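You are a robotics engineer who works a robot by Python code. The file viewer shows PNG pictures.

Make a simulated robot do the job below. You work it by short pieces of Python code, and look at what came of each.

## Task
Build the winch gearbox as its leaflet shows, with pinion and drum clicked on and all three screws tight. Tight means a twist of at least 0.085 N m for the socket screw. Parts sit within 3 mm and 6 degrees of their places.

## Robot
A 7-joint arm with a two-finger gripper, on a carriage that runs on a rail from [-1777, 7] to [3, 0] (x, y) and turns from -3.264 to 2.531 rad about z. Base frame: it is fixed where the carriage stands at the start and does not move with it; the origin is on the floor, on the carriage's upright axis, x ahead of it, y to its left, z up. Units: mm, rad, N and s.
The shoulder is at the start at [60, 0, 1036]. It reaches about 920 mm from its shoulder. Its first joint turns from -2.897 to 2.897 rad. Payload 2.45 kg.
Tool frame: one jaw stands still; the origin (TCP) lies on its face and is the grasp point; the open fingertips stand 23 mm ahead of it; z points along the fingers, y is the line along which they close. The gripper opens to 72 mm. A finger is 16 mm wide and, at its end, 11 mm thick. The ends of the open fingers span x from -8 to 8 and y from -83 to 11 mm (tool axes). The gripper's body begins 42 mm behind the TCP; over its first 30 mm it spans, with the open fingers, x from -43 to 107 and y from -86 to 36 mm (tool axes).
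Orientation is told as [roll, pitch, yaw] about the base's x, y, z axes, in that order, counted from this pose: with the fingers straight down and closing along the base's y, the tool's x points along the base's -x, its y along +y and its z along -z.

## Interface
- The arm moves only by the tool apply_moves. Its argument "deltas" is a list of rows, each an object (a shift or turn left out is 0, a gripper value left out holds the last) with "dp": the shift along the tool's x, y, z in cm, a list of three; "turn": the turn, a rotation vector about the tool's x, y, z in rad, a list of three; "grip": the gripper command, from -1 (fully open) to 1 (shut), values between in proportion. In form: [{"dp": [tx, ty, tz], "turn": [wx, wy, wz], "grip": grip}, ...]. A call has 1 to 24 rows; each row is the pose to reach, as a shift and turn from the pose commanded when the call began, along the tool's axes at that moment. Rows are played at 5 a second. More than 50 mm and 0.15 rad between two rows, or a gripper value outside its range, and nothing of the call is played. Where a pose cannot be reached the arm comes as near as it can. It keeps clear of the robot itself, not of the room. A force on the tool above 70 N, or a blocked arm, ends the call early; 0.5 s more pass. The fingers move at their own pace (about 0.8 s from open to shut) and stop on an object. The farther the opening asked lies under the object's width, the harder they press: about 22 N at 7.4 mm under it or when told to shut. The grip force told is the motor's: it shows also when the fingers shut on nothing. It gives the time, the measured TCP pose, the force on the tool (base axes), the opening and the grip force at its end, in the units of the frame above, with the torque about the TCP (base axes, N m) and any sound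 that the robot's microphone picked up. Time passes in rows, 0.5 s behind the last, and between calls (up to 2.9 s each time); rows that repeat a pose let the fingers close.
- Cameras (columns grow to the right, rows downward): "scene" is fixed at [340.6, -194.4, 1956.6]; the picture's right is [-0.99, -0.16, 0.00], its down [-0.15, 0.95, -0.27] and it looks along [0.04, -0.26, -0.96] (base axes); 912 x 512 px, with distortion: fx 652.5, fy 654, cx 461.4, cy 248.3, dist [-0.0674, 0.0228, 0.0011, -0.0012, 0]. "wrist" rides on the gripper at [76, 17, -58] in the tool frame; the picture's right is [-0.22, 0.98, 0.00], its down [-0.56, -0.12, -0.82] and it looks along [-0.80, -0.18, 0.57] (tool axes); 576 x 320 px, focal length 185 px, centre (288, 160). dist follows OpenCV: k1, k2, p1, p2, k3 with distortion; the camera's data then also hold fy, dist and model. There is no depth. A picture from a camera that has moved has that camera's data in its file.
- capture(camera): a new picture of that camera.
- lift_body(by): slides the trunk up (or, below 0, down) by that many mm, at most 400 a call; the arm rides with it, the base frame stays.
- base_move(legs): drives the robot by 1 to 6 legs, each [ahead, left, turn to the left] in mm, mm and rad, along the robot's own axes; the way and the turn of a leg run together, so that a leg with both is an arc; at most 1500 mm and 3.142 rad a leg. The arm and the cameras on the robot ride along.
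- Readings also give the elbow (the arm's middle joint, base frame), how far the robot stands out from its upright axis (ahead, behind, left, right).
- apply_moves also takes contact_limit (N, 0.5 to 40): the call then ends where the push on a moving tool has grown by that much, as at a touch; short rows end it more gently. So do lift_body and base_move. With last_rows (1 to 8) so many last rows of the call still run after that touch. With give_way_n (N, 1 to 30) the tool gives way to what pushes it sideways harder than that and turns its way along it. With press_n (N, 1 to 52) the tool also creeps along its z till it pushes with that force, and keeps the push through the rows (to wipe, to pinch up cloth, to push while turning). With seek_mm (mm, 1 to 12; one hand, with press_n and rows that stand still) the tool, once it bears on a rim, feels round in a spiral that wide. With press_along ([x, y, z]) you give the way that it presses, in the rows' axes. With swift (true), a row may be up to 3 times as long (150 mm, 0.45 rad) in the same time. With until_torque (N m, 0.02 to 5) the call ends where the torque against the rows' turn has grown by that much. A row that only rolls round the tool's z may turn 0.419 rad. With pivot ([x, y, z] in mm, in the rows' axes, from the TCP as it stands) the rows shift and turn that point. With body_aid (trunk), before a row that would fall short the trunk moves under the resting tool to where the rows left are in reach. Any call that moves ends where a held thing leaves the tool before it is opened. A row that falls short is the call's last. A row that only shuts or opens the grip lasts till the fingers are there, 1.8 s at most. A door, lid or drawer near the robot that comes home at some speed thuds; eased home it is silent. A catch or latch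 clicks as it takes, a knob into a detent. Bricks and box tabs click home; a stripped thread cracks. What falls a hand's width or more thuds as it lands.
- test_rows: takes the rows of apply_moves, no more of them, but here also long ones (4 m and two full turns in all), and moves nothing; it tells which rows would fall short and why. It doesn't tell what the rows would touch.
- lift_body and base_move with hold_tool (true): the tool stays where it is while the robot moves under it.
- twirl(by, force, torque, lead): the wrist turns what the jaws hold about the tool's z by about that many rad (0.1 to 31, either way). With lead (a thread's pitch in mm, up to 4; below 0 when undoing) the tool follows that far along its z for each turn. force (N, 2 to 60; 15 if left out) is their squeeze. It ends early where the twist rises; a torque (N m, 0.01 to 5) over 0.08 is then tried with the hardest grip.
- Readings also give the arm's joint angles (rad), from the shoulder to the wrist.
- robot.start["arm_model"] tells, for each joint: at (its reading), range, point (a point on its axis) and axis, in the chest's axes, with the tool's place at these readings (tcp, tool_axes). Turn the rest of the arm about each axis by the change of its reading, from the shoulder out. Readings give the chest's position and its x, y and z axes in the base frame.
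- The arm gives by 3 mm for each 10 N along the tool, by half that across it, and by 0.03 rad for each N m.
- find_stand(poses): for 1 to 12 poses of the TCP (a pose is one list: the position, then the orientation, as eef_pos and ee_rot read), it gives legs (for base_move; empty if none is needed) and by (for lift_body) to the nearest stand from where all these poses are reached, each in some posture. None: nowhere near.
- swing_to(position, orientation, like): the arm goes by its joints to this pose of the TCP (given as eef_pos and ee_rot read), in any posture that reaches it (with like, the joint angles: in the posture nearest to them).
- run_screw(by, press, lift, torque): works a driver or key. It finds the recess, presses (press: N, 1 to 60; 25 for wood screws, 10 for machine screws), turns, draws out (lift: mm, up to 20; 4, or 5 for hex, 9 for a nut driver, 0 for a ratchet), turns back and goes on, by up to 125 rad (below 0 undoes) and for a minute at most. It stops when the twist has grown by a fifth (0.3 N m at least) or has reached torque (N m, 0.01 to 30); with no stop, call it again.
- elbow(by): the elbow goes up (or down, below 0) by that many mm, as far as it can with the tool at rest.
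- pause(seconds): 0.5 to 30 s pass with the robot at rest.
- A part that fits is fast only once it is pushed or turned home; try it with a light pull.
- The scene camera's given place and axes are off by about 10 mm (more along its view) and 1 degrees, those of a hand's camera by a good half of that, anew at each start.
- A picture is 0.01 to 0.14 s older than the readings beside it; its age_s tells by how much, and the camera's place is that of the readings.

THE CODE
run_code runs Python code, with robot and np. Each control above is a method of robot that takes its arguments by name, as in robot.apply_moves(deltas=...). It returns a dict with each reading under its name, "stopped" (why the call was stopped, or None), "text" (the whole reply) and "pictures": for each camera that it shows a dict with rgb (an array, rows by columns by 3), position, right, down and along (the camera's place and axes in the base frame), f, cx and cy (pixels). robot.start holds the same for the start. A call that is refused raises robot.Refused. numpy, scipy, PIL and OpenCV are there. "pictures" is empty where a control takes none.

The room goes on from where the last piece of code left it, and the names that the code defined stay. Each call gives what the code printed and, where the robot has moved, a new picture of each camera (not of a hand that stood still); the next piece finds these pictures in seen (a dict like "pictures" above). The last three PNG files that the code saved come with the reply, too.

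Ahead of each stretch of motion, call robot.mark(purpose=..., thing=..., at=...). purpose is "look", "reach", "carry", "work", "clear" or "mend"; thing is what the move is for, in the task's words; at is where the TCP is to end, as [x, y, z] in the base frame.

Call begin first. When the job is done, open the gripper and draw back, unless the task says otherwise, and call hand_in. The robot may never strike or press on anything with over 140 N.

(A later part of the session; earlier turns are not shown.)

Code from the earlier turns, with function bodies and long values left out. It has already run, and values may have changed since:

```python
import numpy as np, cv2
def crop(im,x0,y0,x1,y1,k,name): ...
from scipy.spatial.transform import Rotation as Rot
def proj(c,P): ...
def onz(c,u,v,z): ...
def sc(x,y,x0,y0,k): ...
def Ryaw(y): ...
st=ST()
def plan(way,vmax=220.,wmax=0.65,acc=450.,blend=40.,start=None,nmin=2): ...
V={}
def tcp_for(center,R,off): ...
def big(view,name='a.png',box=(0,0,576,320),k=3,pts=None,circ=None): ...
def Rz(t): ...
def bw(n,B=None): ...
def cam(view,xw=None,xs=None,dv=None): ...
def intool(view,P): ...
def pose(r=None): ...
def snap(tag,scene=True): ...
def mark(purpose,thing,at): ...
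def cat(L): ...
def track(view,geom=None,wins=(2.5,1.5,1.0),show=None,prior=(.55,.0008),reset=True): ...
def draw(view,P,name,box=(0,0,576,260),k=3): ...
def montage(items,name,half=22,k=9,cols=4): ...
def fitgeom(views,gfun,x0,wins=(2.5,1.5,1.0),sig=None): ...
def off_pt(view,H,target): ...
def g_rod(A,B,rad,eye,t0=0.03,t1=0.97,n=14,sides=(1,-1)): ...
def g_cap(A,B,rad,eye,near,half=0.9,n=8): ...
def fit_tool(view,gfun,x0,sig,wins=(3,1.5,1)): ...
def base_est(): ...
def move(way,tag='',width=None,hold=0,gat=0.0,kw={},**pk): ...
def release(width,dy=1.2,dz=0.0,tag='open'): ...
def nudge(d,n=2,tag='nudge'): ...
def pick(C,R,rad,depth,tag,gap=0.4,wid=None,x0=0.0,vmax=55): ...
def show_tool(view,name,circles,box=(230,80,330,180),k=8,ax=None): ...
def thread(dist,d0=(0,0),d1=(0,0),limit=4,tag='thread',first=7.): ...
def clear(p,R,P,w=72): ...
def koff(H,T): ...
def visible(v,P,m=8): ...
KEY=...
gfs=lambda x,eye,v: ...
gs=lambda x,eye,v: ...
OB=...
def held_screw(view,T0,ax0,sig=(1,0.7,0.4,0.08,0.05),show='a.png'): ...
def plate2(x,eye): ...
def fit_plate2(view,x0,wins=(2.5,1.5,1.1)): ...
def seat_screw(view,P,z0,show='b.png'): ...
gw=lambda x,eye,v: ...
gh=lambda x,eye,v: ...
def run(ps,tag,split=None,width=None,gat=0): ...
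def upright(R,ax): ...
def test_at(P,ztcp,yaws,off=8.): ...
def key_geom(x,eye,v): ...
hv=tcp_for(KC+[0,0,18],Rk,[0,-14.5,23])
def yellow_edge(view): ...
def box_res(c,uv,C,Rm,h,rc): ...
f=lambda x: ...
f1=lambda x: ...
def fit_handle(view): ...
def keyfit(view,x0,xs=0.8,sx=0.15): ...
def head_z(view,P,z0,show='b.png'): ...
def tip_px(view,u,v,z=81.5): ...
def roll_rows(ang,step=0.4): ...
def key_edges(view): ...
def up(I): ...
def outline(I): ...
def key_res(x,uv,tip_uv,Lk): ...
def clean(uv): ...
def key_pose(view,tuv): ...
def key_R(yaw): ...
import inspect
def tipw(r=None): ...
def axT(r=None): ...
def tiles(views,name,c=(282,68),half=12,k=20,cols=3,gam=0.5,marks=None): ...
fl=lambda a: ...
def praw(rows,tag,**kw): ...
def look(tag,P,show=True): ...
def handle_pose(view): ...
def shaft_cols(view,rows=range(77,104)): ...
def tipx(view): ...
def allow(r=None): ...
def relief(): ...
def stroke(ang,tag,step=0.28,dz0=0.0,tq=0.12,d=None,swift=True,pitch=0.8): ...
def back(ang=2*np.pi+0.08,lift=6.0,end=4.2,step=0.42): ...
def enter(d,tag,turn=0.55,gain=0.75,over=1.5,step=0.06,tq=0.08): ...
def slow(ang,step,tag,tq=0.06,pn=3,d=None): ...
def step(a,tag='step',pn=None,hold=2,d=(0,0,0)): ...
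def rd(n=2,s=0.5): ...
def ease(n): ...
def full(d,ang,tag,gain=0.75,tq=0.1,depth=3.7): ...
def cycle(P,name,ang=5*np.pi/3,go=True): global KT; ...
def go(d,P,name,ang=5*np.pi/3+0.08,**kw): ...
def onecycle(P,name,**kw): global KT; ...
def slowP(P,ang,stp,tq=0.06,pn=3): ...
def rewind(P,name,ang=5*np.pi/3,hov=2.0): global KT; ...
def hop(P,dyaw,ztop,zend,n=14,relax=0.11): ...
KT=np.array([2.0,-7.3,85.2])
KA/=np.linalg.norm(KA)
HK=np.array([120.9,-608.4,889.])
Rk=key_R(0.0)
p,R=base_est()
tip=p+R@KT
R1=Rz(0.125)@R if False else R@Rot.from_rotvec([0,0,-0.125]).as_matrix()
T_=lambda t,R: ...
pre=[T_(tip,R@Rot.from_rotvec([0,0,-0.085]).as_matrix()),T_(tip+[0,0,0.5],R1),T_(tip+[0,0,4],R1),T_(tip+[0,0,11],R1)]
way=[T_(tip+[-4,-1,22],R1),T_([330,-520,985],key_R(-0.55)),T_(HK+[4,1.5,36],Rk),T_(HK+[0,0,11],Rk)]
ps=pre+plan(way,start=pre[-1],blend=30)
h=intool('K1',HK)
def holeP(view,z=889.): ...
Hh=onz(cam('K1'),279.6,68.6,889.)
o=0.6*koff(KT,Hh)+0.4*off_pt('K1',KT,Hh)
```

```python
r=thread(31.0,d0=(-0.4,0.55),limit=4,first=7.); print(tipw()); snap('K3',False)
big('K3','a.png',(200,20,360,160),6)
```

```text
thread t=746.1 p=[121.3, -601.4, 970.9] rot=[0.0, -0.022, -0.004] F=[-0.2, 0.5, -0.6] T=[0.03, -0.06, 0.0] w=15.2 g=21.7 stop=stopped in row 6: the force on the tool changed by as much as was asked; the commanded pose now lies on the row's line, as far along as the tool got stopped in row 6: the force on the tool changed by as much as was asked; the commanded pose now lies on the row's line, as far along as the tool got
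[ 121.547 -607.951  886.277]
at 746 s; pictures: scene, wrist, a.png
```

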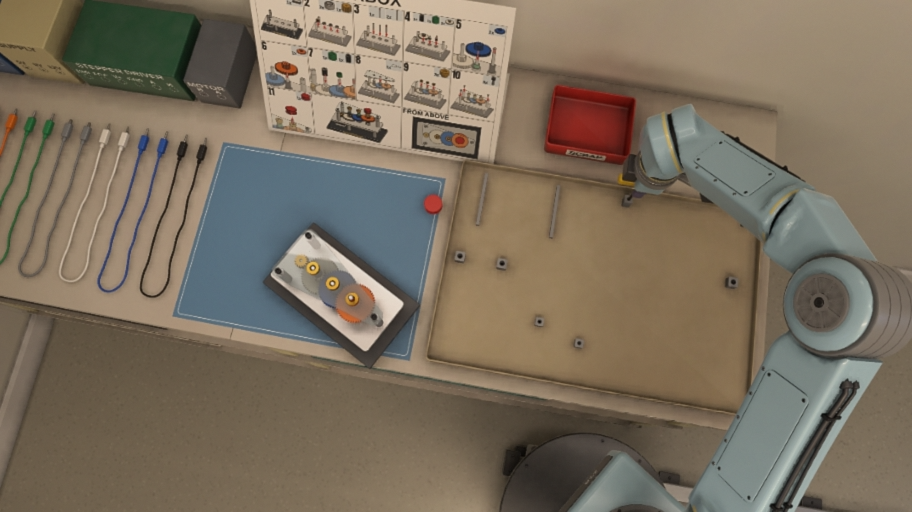

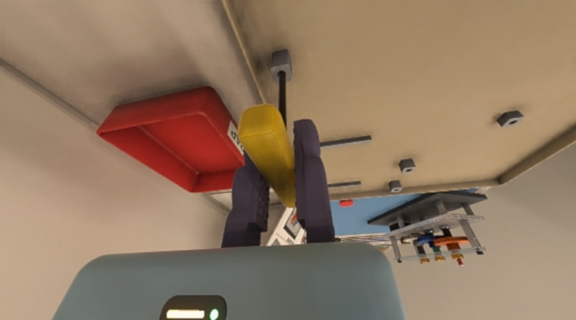

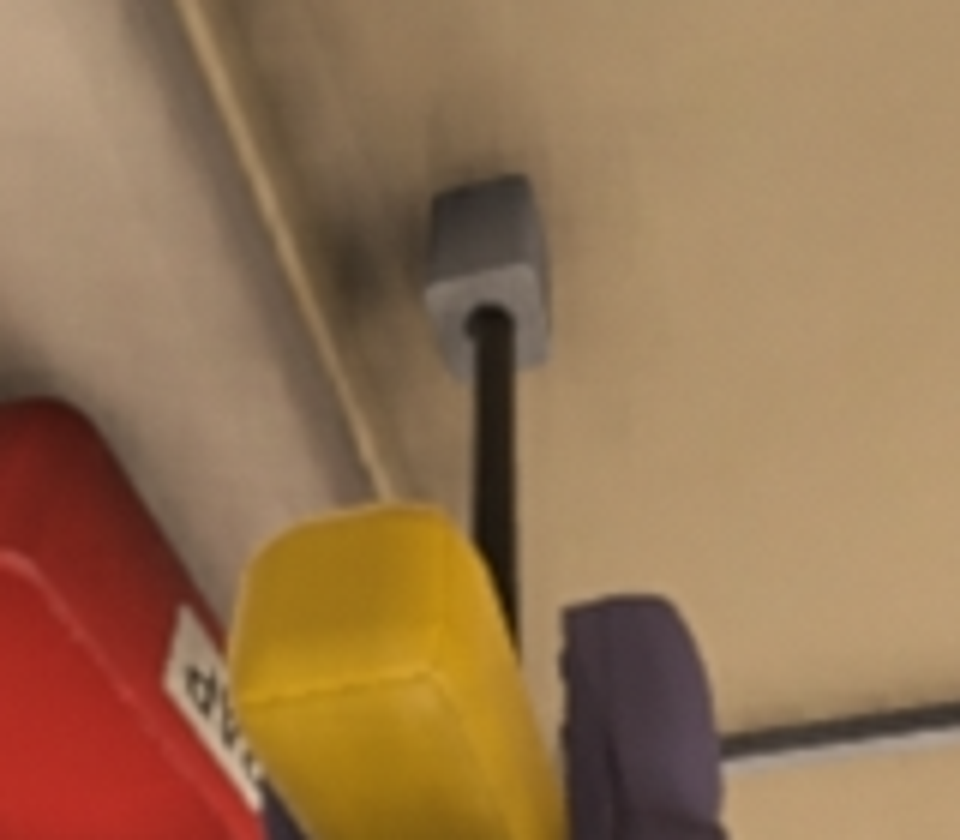

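```python
tiles(['K1','K2','K3'],'a.png',c=(282,72),half=12,k=20,cols=3,gam=0.55,marks=[proj(cam('T'),KT)[0]])
tiles(['g22'],'b.png',c=(282,94),half=12,k=20,cols=1,gam=0.55)
for z in [889,887,886,885]:
    print(z,[onz(cam(v),u,w,z).round(1)[:2] for v,u,w in [('K1',279.6,68.6),('K2',283.1,69.5),('K3',281.7,73.7),('g22',281.2,94.2)]])
```

```text
889 [array([ 120.5, -608.3]), array([ 119.2, -608. ]), array([ 120.6, -608.3]), array([ 119.6, -608.2])]
887 [array([ 121.6, -608.6]), array([ 120.3, -608.2]), array([ 121.8, -608.6]), array([ 121. , -608.6])]
886 [array([ 122.1, -608.8]), array([ 120.9, -608.4]), array([ 122.3, -608.8]), array([ 121.7, -608.8])]
885 [array([ 122.7, -609. ]), array([ 121.5, -608.5]), array([ 122.9, -608.9]), array([ 122.4, -609. ])]
at 746 s; pictures: a.png, b.png
```

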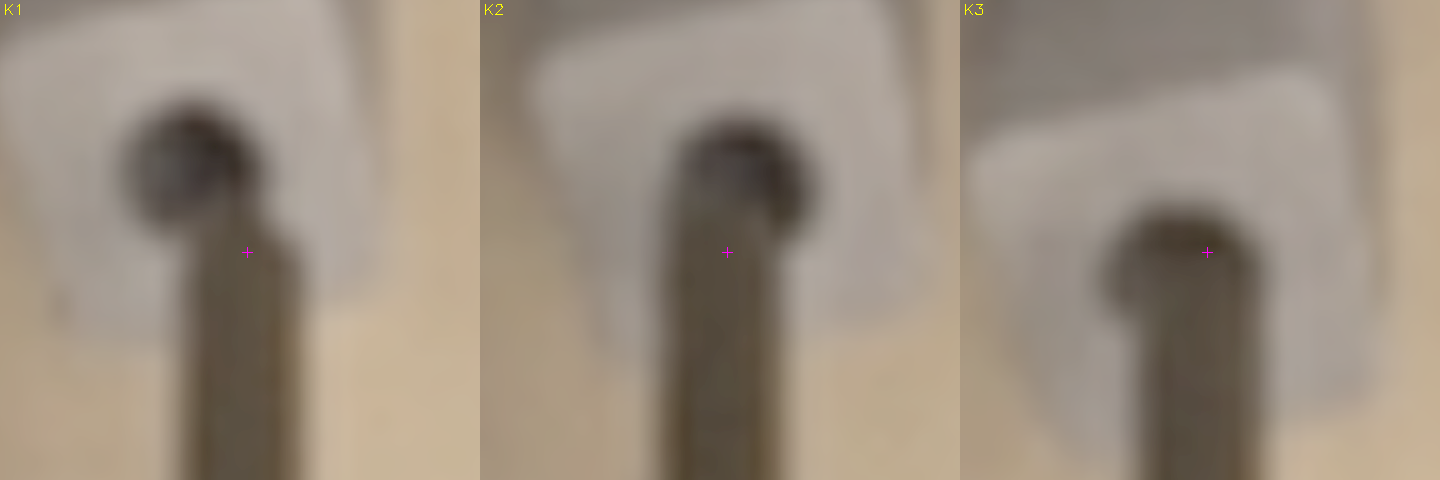

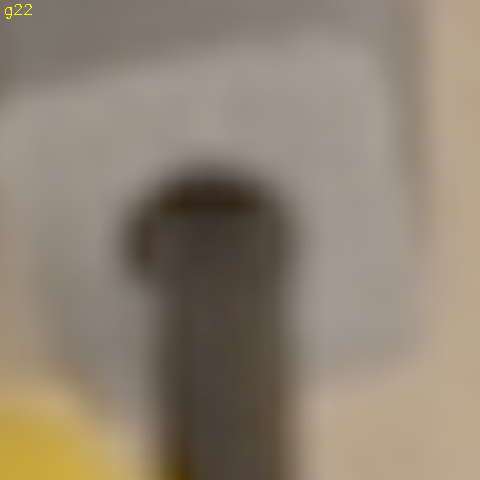

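```python
r=thread(24.5,d0=(-0.3,-0.7),limit=5,first=7.); print(tipw()); snap('K4',False)
big('K4','a.png',(200,20,360,160),6)
```

```text
thread t=748.7 p=[120.1, -602.0, 948.1] rot=[0.0, -0.024, -0.004] F=[1.0, -0.5, 0.9] T=[-0.04, -0.01, -0.01] w=15.2 g=21.7 stop=stopped in row 9: the force on the tool changed by as much as was asked; the commanded pose now lies on the row's line, as far along as the tool got stopped in row 9: the force on the tool changed by as much as was asked; the commanded pose now lies on the row's line, as far along as the tool got
[ 120.779 -608.858  863.535]
at 749 s; pictures: scene, wrist, a.png
```

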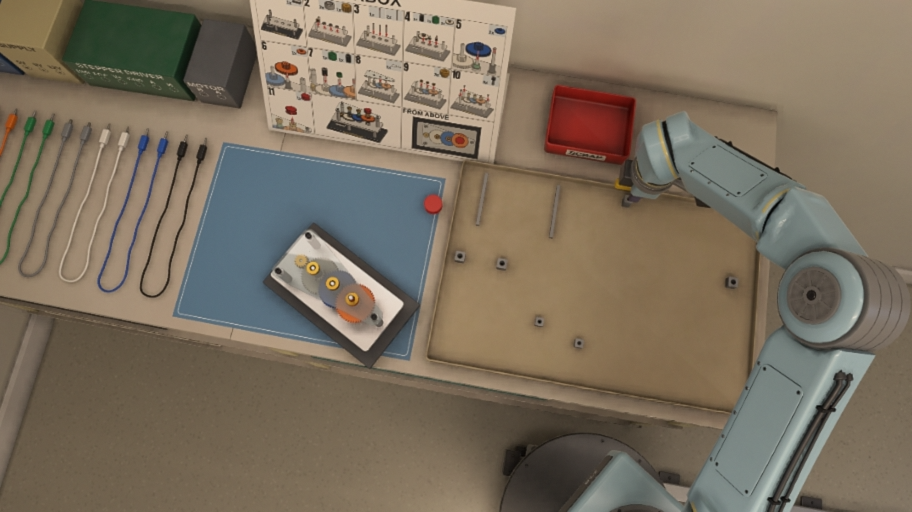

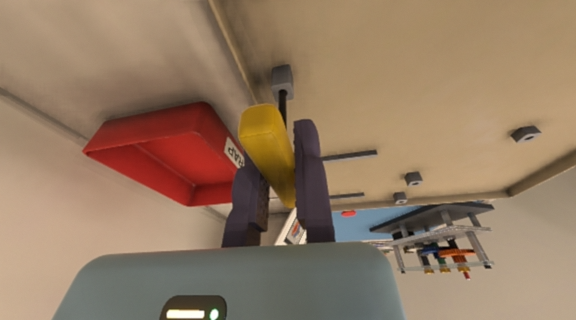

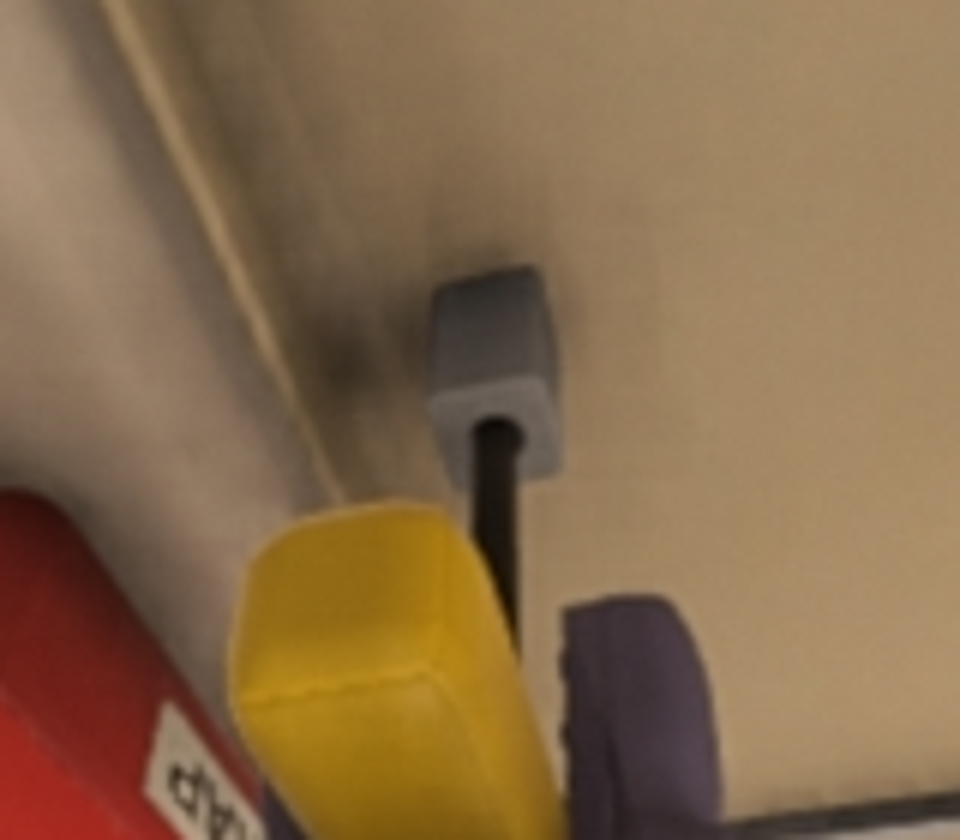

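```python
D0=np.array([457.8,-547,872.])
vs=[]
for v in V:
    if v[0]=='S': continue
    try:
        c=cam(v); z=(D0-c['position'])@c['along']; uv=proj(c,D0)[0]
        if z>0 and 20<uv[0]<556 and 15<uv[1]<300: vs.append((round(float(z)),v,uv.round(0)))
    except Exception as e: pass
vs.sort(key=lambda t:t[0]); print(vs[:40])
sel=[v for _,v,uv in vs if not(215<uv[0]<345 and uv[1]>95) and uv[1]<240][:12]
montage([(v,D0) for v in sel],'a.png',half=30,k=6,cols=4)
```

```text
[(140, 'g6', array([502., 109.])), (159, 'p6', array([471.,  82.])), (166, 'g5', array([398., 141.])), (178, 'g8', array([231., 192.])), (188, 'p5', array([377., 113.])), (191, 'p8', array([234., 170.])), (199, 'i15', array([ 61., 102.])), (200, 'i15b', array([ 61., 103.])), (200, 'j15', array([ 57., 103.])), (201, 'i13', array([ 81., 112.])), (202, 'h15b', array([ 64., 101.])), (207, 'v2', array([78., 59.])), (208, 'L14', array([36., 29.])), (209, 'i21b', array([ 43., 107.])), (211, 'i21', array([43., 98.])), (212, 'h21b', array([44., 98.])), (215, 'g13', array([324., 207.])), (216, 'h21', array([47., 92.])), (216, 'h22b', array([85., 28.])), (220, 'h15', array([83., 86.])), (220, 'h22', array([88., 25.])), (223, 'h13b', array([101.,  90.])), (228, 'h13', array([103.,  86.])), (232, 'i20', array([132., 110.])), (233, 'p13', array([319., 183.])), (233, 'p13C', array([319., 183.])), (235, 'g15', array([314., 221.])), (235, 'g15C', array([314., 221.])), (241, 'h20b', array([138., 101.])), (251, 'p15', array([306., 199.])), (251, 'p15C', array([306., 199.])), (252, 'n29', array([119.,  72.])), (255, 'h20', array([146., 110.])), (256, 'g17', array([459., 222.])), (257, 'i14', array([151., 148.])), (258, 'g11', array([357., 222.])), (268, 'i17', array([154., 139.])), (271, 'p17', array([448., 206.])), (273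, 'h14b', array([158., 132.])), (273, 'h14c', array([157., 133.]))]
at 749 s; pictures: a.png
```

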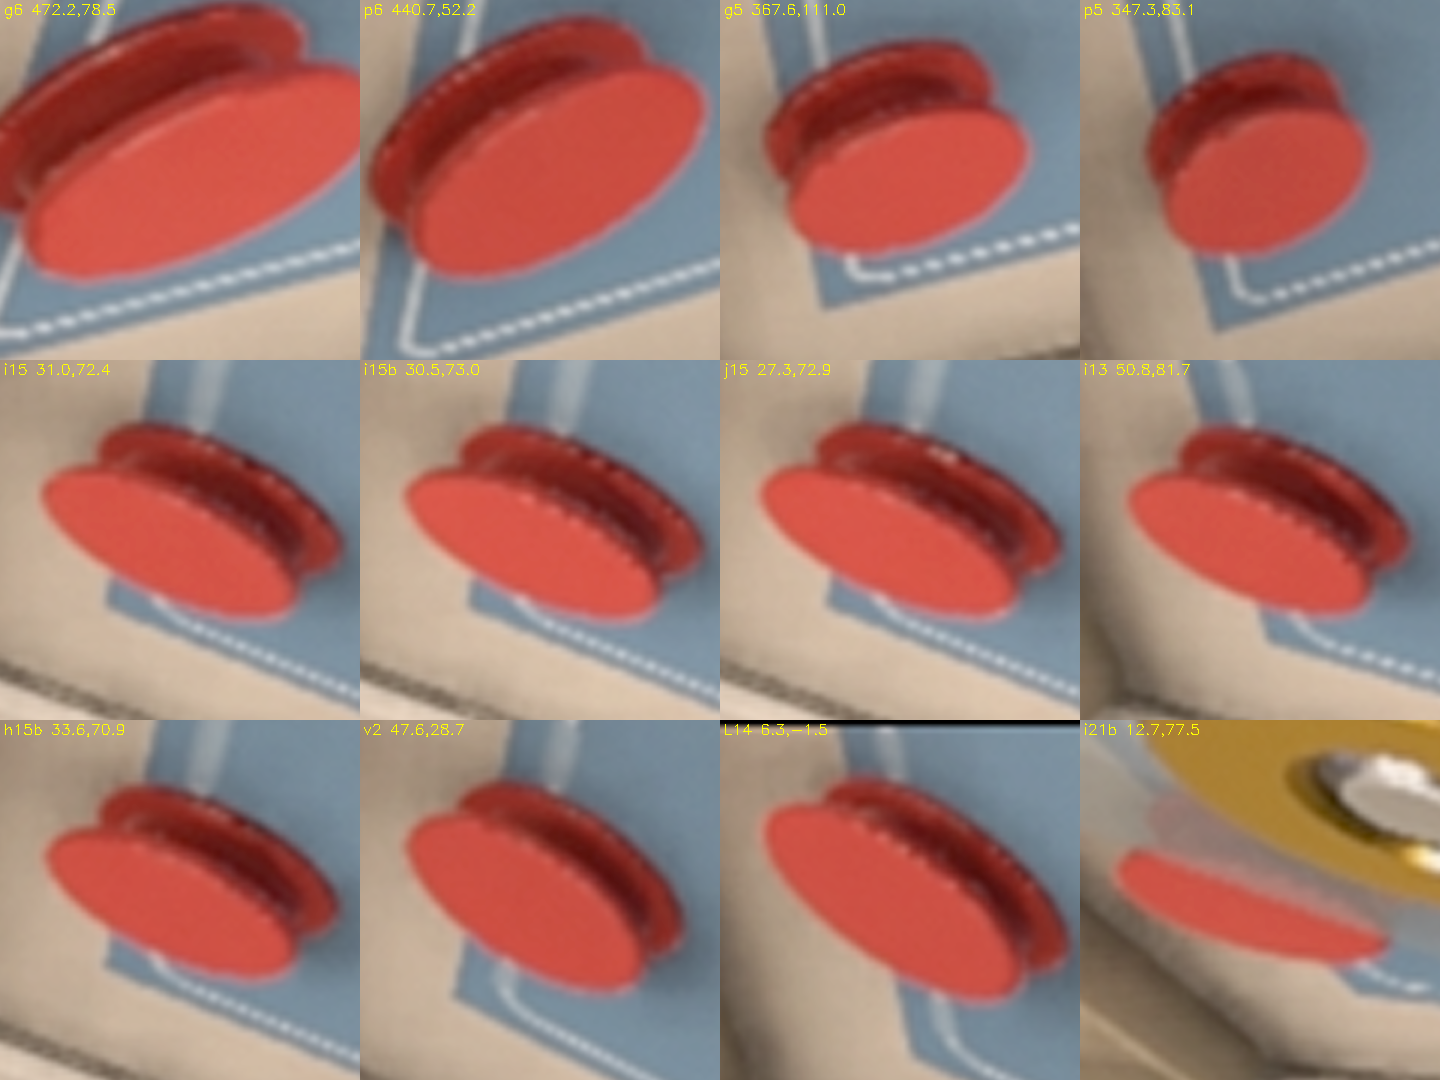

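```python
def gdrum(x,eye,v=None):
    T=np.array([x[0],x[1],x[2]]); F=np.array([x[0],x[1],x[4]])
    return cat([g_cap(T,F,x[3],eye,False,1.45,24),g_cap(F,T,x[3],eye,True,1.3,20)])
views=['g6','p6','g5','p5','i15','j15','i13','h15b','L14','n29','n33','R13','L12','R11']
x,n,e=fitgeom(views,gdrum,[457.8,-547,876,16,861],wins=(4,2.5,1.5,1.0)); print(x.round(2),n,e); DR=x
for vv in [['g6','p6','g5','p5'],['i15','j15','i13','h15b','L14','n29','n33','R13','L12','R11']]:
    print(fitgeom(vv,gdrum,x,wins=(2.5,1.5,1.0)))
u,w=proj(cam('p6'),x[:3])[0]; draw('p6',gdrum(x,cam('p6')['position'])[0],'a.png',(int(u-45),int(w-45),int(u+35),int(w+30)),10)
big('R13','b.png',(110,130,360,260),5)
S=seen['scene']['rgb']; crop(S,250,0,520,170,5,'c.png')
```

```text
[ 457.79 -546.57  874.27   15.68  859.55] 580 0.34
(array([ 457.743, -546.009,  874.286,   15.644,  859.531]), np.int64(176), 0.1)
(array([ 458.185, -546.617,  874.843,   15.539,  859.933]), np.int64(397), 0.2)
at 749 s; pictures: a.png, b.png, c.png
```

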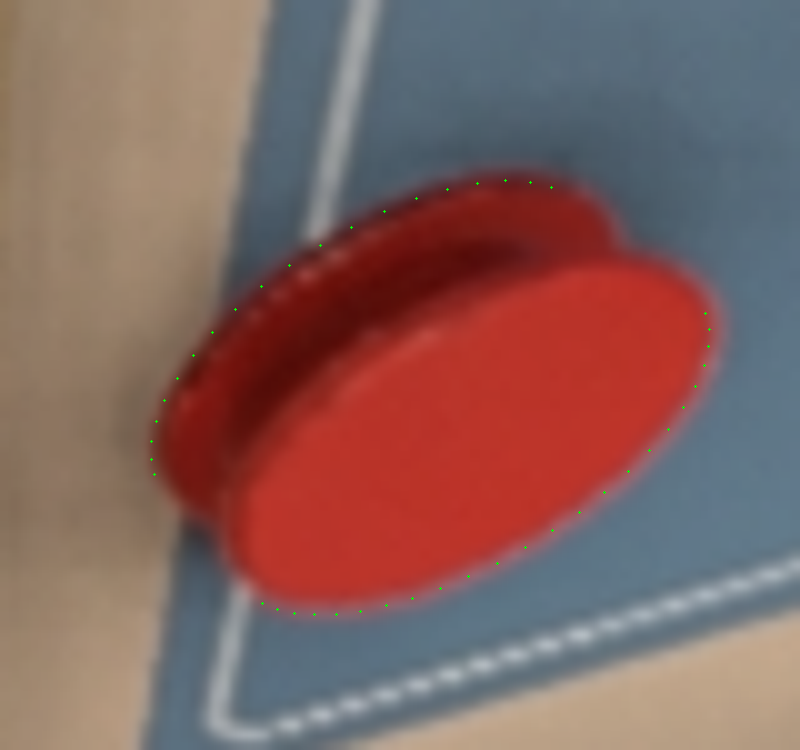

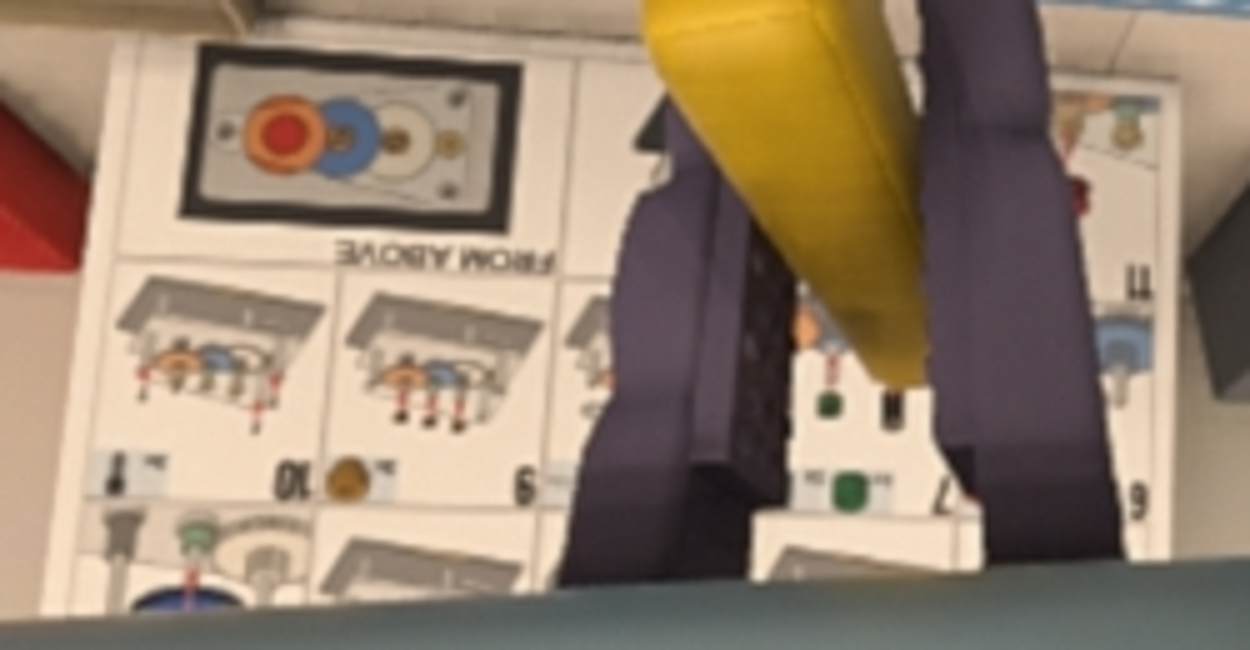

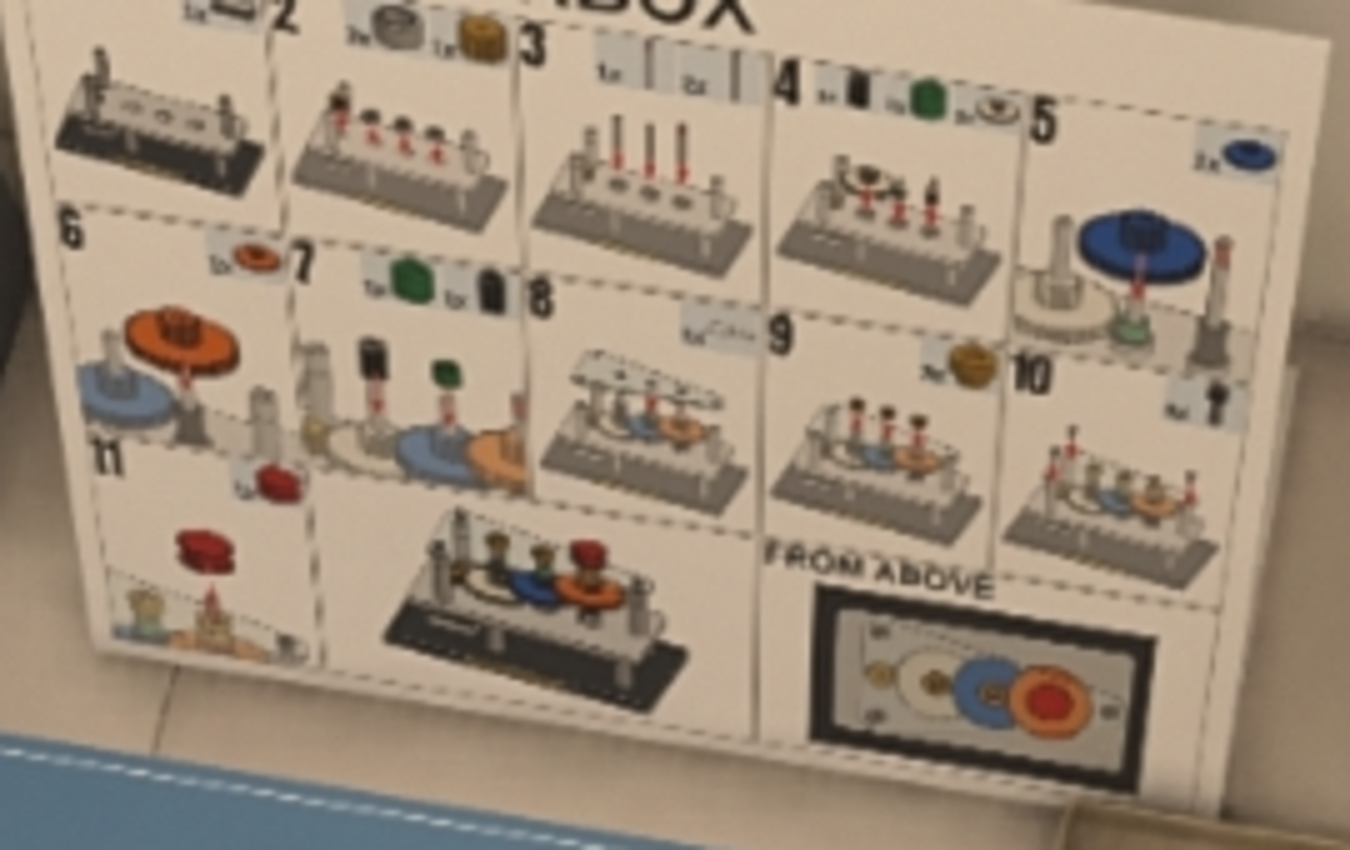

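```python
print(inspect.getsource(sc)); 
snap('K5',True); cS=cam('S_K5') if 'S_K5' in V else None
for uv in [(268,130),(494,163),(463,163),(455,205),(428,358)]:
    print(uv,onz(cS,*uv,860.3).round(0),onz(cS,*uv,880).round(0))
DC=np.array([458.0,-546.4,874.6]); RD=15.6
Rd=Ryaw(-1.45)
p,R=base_est()
hv=tcp_for(DC+[0,0,14],Rd,[0,-RD-3.5,23])
way=[(p+R@[0,2.5,0]+[0,0,48],R),(np.array([300,-520,985.]),Ryaw(-1.1)),(hv+[-18,4,30],Rd),(hv,Rd)]
ps=plan(way,start=(p+R@[0,1.5,0],R),blend=22)
for q in ps[::2]+ps[-1:]:
    cs=np.array([q[0]+q[1]@[a,b,-42] for a in(-43,107) for b in(-86,36)]); print(q[0].round(0),'body miny',cs[np.argmin(cs[:,1])].round(0),clear(q[0],q[1],OB,40),clear(q[0],q[1],np.array(KEY),30)['fing'])
```

```text
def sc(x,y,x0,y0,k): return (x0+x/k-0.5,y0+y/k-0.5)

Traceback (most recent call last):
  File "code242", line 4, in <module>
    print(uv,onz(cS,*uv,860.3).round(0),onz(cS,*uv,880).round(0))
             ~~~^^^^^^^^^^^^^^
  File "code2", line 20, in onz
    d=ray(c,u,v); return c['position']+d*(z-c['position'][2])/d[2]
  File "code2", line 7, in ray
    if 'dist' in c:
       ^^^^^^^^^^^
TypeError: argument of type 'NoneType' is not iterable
at 749 s; pictures: none, as the robot has not moved
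```

```python
cS=cam('S_K5')
for uv in [(268,130),(494,163),(463,163),(455,205),(428,358)]:
    print(uv,onz(cS,*uv,860.3).round(0),onz(cS,*uv,880).round(0))
DC=np.array([458.0,-546.4,874.6]); RD=15.6
Rd=Ryaw(-1.45)
p,R=base_est()
hv=tcp_for(DC+[0,0,14],Rd,[0,-RD-3.5,23])
way=[(p+R@[0,2.5,0]+[0,0,48],R),(np.array([300,-520,985.]),Ryaw(-1.1)),(hv+[-18,4,30],Rd),(hv,Rd)]
ps=plan(way,start=(p+R@[0,1.5,0],R),blend=22)
for q in ps[::2]+ps[-1:]:
    cs=np.array([q[0]+q[1]@[a,b,-42] for a in(-43,107) for b in(-86,36)]); print(q[0].round(0),'body miny',cs[np.argmin(cs[:,1])].round(0),clear(q[0],q[1],OB,40),clear(q[0],q[1],np.array(KEY),30)['fing'])
```

```text
(268, 130) [ 787. -638.  860.] [ 779. -630.  880.]
(494, 163) [ 364. -644.  860.] [ 363. -636.  880.]
(463, 163) [ 419. -635.  860.] [ 418. -627.  880.]
(455, 205) [ 419. -554.  860.] [ 418. -547.  880.]
(428, 358) [ 416. -281.  860.] [ 415. -280.  880.]
[ 121. -600.  957.] body miny [ 162. -686. 1000.] {'body': np.float64(303.4), 'back': np.float64(317.0), 'fing': np.float64(321.5)} 2.1
[ 134. -593.  996.] body miny [ 168. -683. 1039.] {'body': np.float64(307.2), 'back': np.float64(324.2), 'fing': np.float64(315.7)} 14.2
[ 175. -575.  993.] body miny [ 187. -670. 1035.] {'body': np.float64(267.5), 'back': np.float64(286.3), 'fing': np.float64(270.6)} 10.8
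[ 216. -557.  990.] body miny [ 204. -652. 1033.] {'body': np.float64(233.8), 'back': np.float64(254.6), 'fing': np.float64(227.3)} 29.2
[ 258. -539.  988.] body miny [ 222. -628. 1030.] {'body': np.float64(206.5), 'back': np.float64(229.3), 'fing': np.float64(186.2)} 71.7
[ 301. -522.  984.] body miny [ 244. -600. 1026.] {'body': np.float64(176.9), 'back': np.float64(202.4), 'fing': np.float64(145.6)} 118.1
[ 380. -530.  963.] body miny [ 310. -596. 1005.] {'body': np.float64(127.1), 'back': np.float64(151.7), 'fing': np.float64(93.6)} 187.4
[ 458. -540.  938.] body miny [ 378. -593.  980.] {'body': np.float64(82.2), 'back': np.float64(92.8), 'fing': np.float64(93.1)} 259.6
[ 477. -544.  912.] body miny [ 397. -597.  954.] {'body': np.float64(64.8), 'back': np.float64(76.7), 'fing': np.float64(92.0)} 277.8
[ 477. -544.  912.] body miny [ 397. -597.  954.] {'body': np.float64(64.8), 'back': np.float64(76.7), 'fing': np.float64(92.0)} 277.8
at 749 s; pictures: none, as the robot has not moved
```

```python
mark('clear','hex key',pose()[0]+[0,2,54])
release(30,dy=1.5)
p,R=base_est()
way=[(p+R@[0,1.5,0]+[0,0,56],R),(np.array([300,-520,988.]),Ryaw(-1.1)),(hv+[-18,4,30],Rd),(hv,Rd)]
mark('reach','drum',tcp_for(DC-[0,0,13.2],Rd,[0,-RD-0.4,23]))
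r=move(way,'to drum',width=37.5,gat=0.45,blend=22); snap('p30')
x,n,e=fitgeom(['p30'],gdrum,[458,-546.4,874.6,15.6,859.8],sig=[5,5,0.3,0.1,0.3],wins=(4,2.5,1.5,1.0)); print(x.round(2),n,e)
u,w=proj(cam('p30'),x[:3])[0]; draw('p30',gdrum(x,cam('p30')['position'])[0],'a.png',(int(u-60),int(w-60),int(u+60),int(w+60)),7)
```

```text
open t=749.6 p=[120.4, -599.9, 947.6] rot=[0.0, -0.024, -0.002] F=[-1.0, -0.6, -0.2] T=[-0.01, 0.04, 0.02] w=29.8 g=0.1 stop=None 
to drum t=753.5 p=[477.0, -546.9, 913.1] rot=[-0.001, -0.003, -1.452] F=[-0.3, -0.3, -0.6] T=[-0.01, -0.01, 0.0] w=36.8 g=0.0 stop=None 
[ 457.22 -547.43  875.01   15.69  859.58] 44 0.13
at 753 s; pictures: scene, wrist, a.png
```

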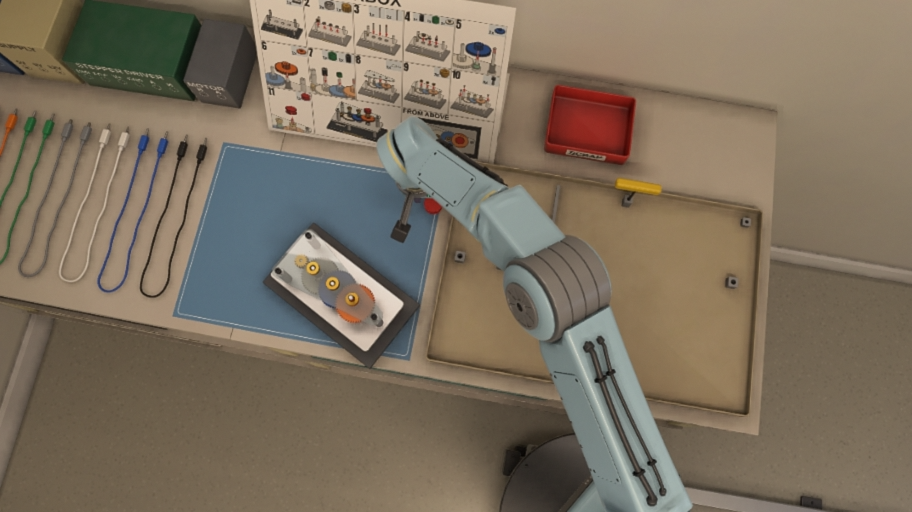

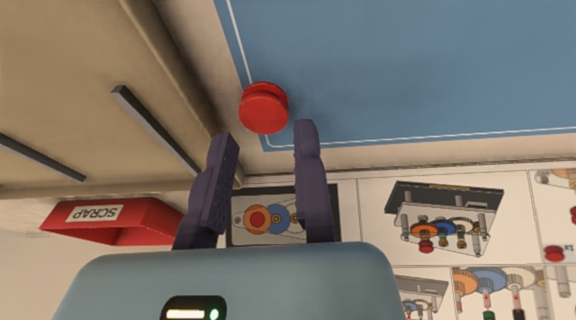

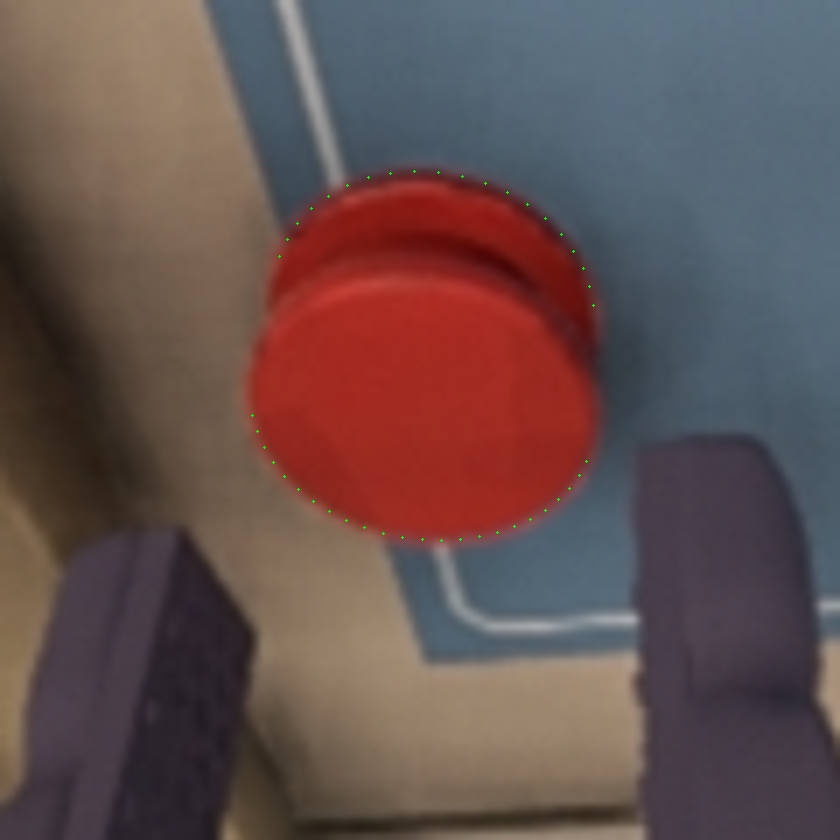

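```python
C=np.array([457.4,-547.2,874.7])
r=pick(C,Rd,RD,13.0,'g30',gap=0.5)
def gd_tool(x,eye):
    ax=np.array([x[3],x[4],1.]); ax/=np.linalg.norm(ax); F=np.array(x[:3]); T=F-ax*14.9
    return cat([g_cap(T,F,RD,eye,False,0.7,14),g_cap(F,T,RD,eye,True,1.0,20),g_cap(T+ax*0.4,F,RD-0.3,eye,True,0.9,14)])
x,n,e=fit_tool('g30',gd_tool,[0,-15.5,24.4,0,0],np.array([3,1,2,.02,.02])); print(x.round(3),n,e)
show_tool('g30','a.png',[(x[:3],RD),(x[:3]-[0,0,14.9],RD)],box=(210,80,330,180),k=8)
```

```text
down t=754.6 p=[473.3, -545.4, 883.9] rot=[-0.001, -0.003, -1.452] F=[0.2, -0.6, 0.3] T=[-0.04, 0.04, 0.01] w=36.8 g=0.0 stop=None 
grip t=755.1 p=[473.3, -545.4, 883.9] rot=[-0.001, -0.003, -1.452] F=[0.9, -0.8, -1.2] T=[0.01, -0.02, -0.02] w=30.7 g=22.0 stop=None mean force: [-0.13, 0.2, -0.29]
[  1.352 -15.195  23.389  -0.009  -0.004] 48 0.13
at 755 s; pictures: scene, wrist, a.png
```

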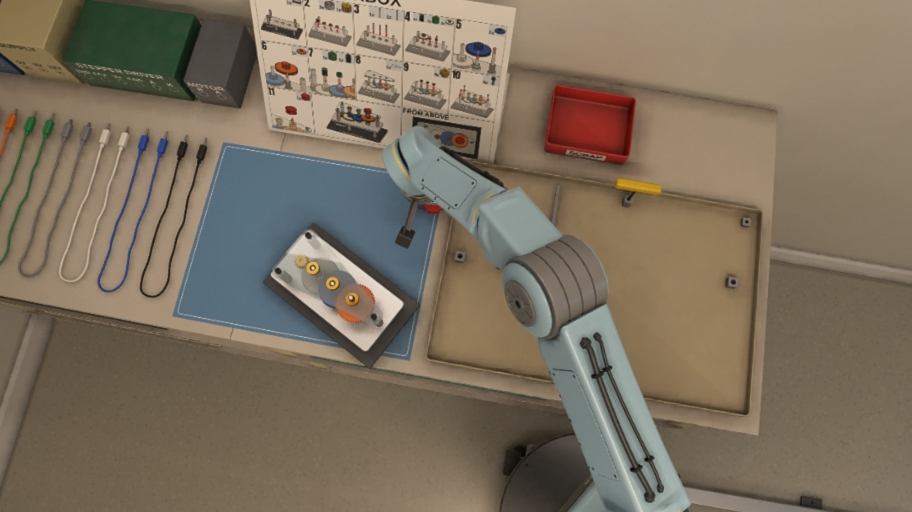

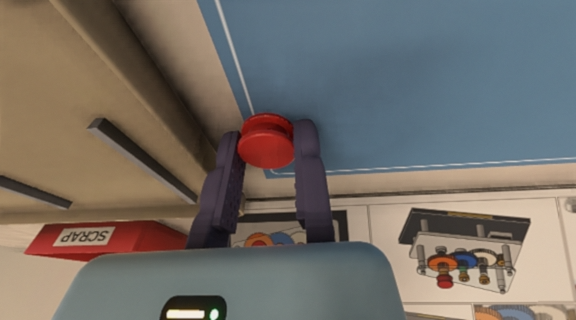

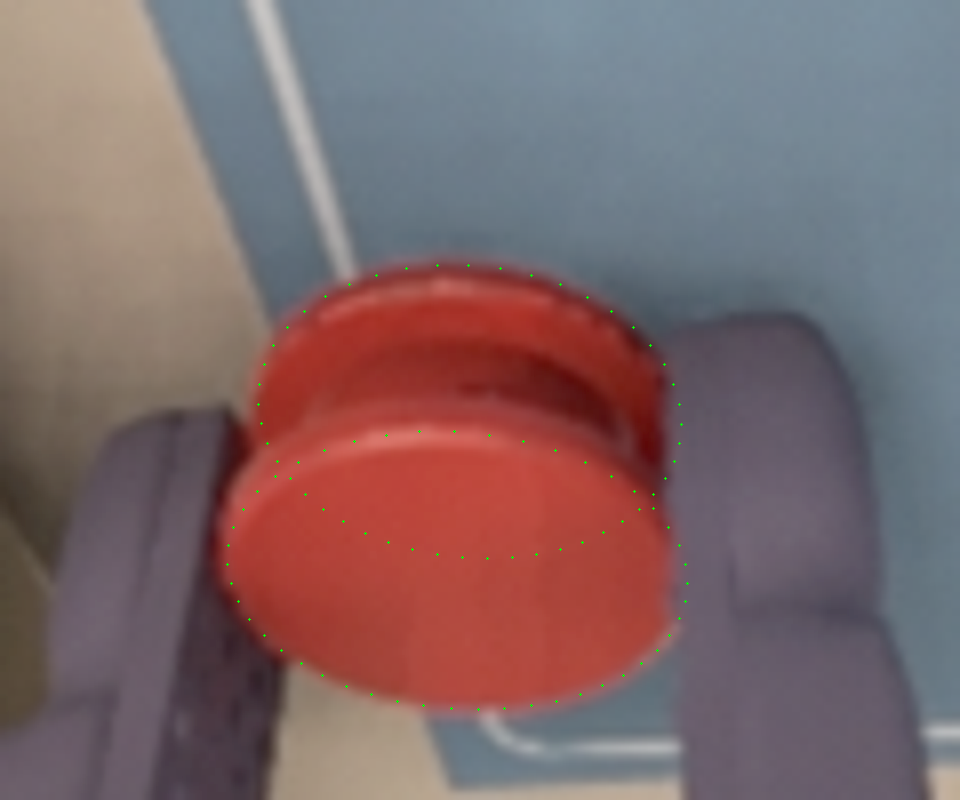

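```python
HD=np.array([1.25,-15.3,23.5]); SH=np.r_[bw([0,40,0])[:2],994.5]; print(SH)
p,R=base_est(); T_=lambda t:(np.array(t,float)-Rd@HD,Rd)
way=[(p+[0,0,45],Rd),T_([485,-470,1012]),T_(SH+[-3,-10,24]),T_(SH+[0,0,13])]
ps=plan(way,start=(p,R),blend=35)
print([clear(q[0],q[1],OB,31)['fing'] for q in ps],[round(float(np.linalg.norm(OB-(q[0]+q[1]@HD),axis=1).min())) for q in ps])
mark('carry','drum',np.r_[SH[:2],981.5]-Rd@HD)
r=run(ps,'carry'); snap('h30'); track('h30')
x,n,e=fit_tool('h30',gd_tool,np.r_[HD,0,0],np.array([3,1,2,.02,.02])); print(x.round(3),n,e)
print(off_pt('h30',HD,SH),koff(HD,SH))
big('h30','a.png',(190,30,350,190),6,circ=[(SH,3.5)])
```

```text
[ 539.104 -339.046  994.5  ]
[np.float64(92.6), np.float64(93.0), np.float64(91.5), np.float64(101.7), np.float64(97.8), np.float64(72.4), np.float64(46.7), np.float64(27.4), np.float64(21.3), np.float64(17.2)] [105, 105, 104, 115, 124, 96, 62, 34, 19, 13]
carry t=757.5 p=[554.0, -338.7, 1028.6] rot=[-0.001, 0.006, -1.452] F=[-0.5, 0.5, 0.2] T=[0.01, 0.03, 0.01] w=30.7 g=21.9 stop=None 
track h30 [ 0.93 -0.11  0.17] [-0.  -0.2  0.6] n 230 med px 0.26
[  1.613 -15.041  23.221  -0.005  -0.009] 48 0.16
[-0.94   0.256 11.155] [-0.404  0.155 12.197]
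at 758 s; pictures: scene, wrist, a.png
```

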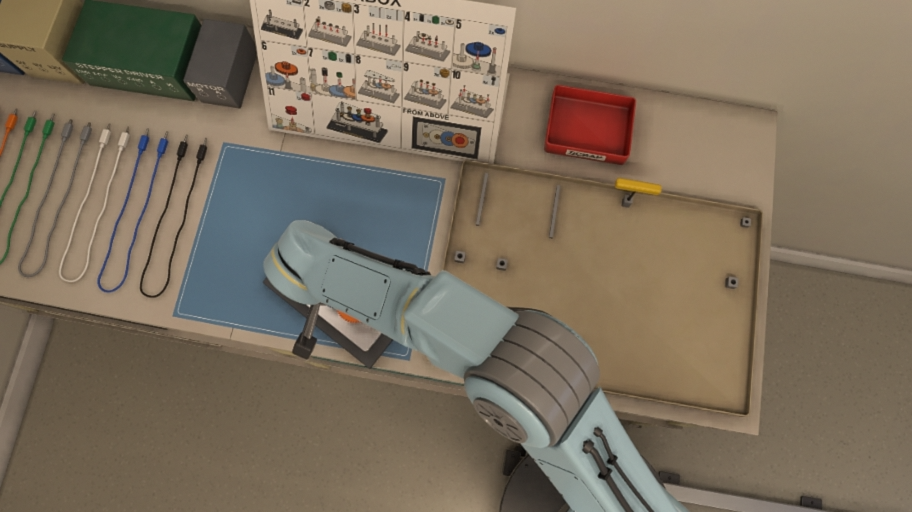

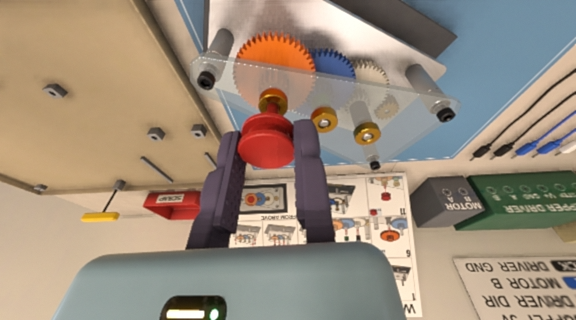

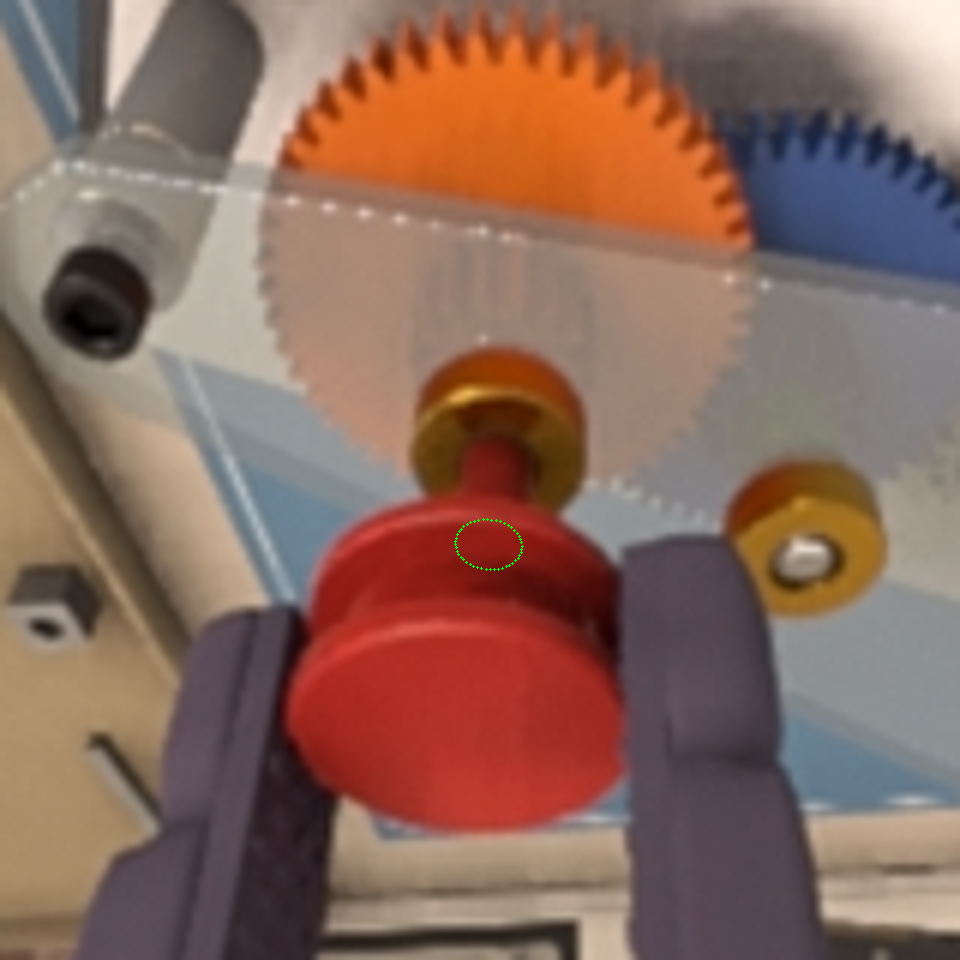

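```python
def gsh(x,eye,v):
    T=np.array([x[0],x[1],994.0]); F=np.array([x[0],x[1],982.5])
    return g_rod(T,F,x[2],eye,0.25,0.9,8)
print(fitgeom(['n26','n27','n28','n32','n34','n31','n30','n23'],gsh,[SH[0],SH[1],3.6],wins=(2.5,1.5,1.0)))
def gbu(x,eye,v):
    T=np.array([x[0],x[1],980.9]); F=np.array([x[0],x[1],973.6])
    return cat([g_rod(T,F,x[2],eye,0.15,0.85,6),g_cap(F,T,x[2],eye,True,1.2,14)])
print(fitgeom(['n26','n27','n28','n32','n34','h30'],gbu,[SH[0],SH[1],9],wins=(3,1.5,1.0)))
print(fitgeom(['h30'],gbu,[SH[0],SH[1],9],wins=(3,1.5,1.0)))
montage([(v,SH-[0,0,6]) for v in ['n26','n28','n34','n32']],'a.png',half=20,k=9)
```

```text
(array([ 539.419, -338.918,    3.866]), np.int64(108), 0.33)
(array([ 539.68 , -339.427,    9.784]), np.int64(154), 0.19)
(array([ 539.458, -339.67 ,    9.902]), np.int64(26), 0.12)
at 758 s; pictures: a.png
```

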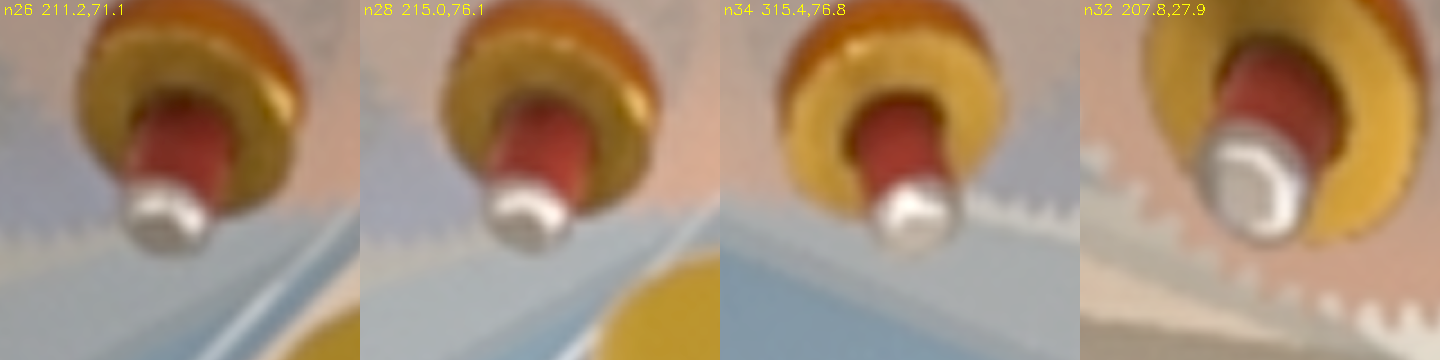

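```python
SH=np.array([539.45,-339.15,994.5]); HD=np.array([1.45,-15.2,23.4])
o=0.6*koff(HD,SH)+0.4*off_pt('h30',HD,SH); print(o)
nudge([-o[0],-o[1],-(o[2]-2.5)],n=3); snap('h30b',False); track('h30b')
o=0.6*koff(HD,SH)+0.4*off_pt('h30b',HD,SH); print(o,off_pt('h30b',HD,SH))
if np.hypot(*o[:2])<1.3:
    r=thread(o[2]+13.5,d0=(-o[0],-o[1]),limit=6); snap('i30',False); track('i30'); print(off_pt('i30',HD,SH))
big(st.view,'a.png',(190,30,350,190),6)
```

```text
[-0.888  0.509 11.881]
nudge t=758.4 p=[554.3, -339.1, 1019.3] rot=[-0.001, 0.006, -1.452] F=[-0.1, -0.5, -0.6] T=[0.01, 0.02, 0.0] w=30.7 g=21.6 stop=None 
track h30b [ 1.16 -0.18  0.82] [ 0.  -0.1  1. ] n 233 med px 0.28
[ 0.293 -0.276  3.045] [ 0.317 -0.396  3.101]
thread t=760.8 p=[554.6, -338.9, 1007.4] rot=[-0.001, 0.006, -1.452] F=[0.3, -0.2, 0.8] T=[-0.04, 0.04, 0.01] w=30.7 g=22.6 stop=stopped in row 8: the force on the tool changed by as much as was asked; the commanded pose now lies on the row's line, as far along as the tool got heard: snap | stopped in row 8: the force on the tool changed by as much as was asked; the commanded pose now lies on the row's line, as far along as the tool got
track i30 [ 0.27 -0.23 -0.03] [-0.   0.   0.4] n 218 med px 0.2
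[ -0.147   0.268 -10.415]
at 761 s; pictures: scene, wrist, a.png
```

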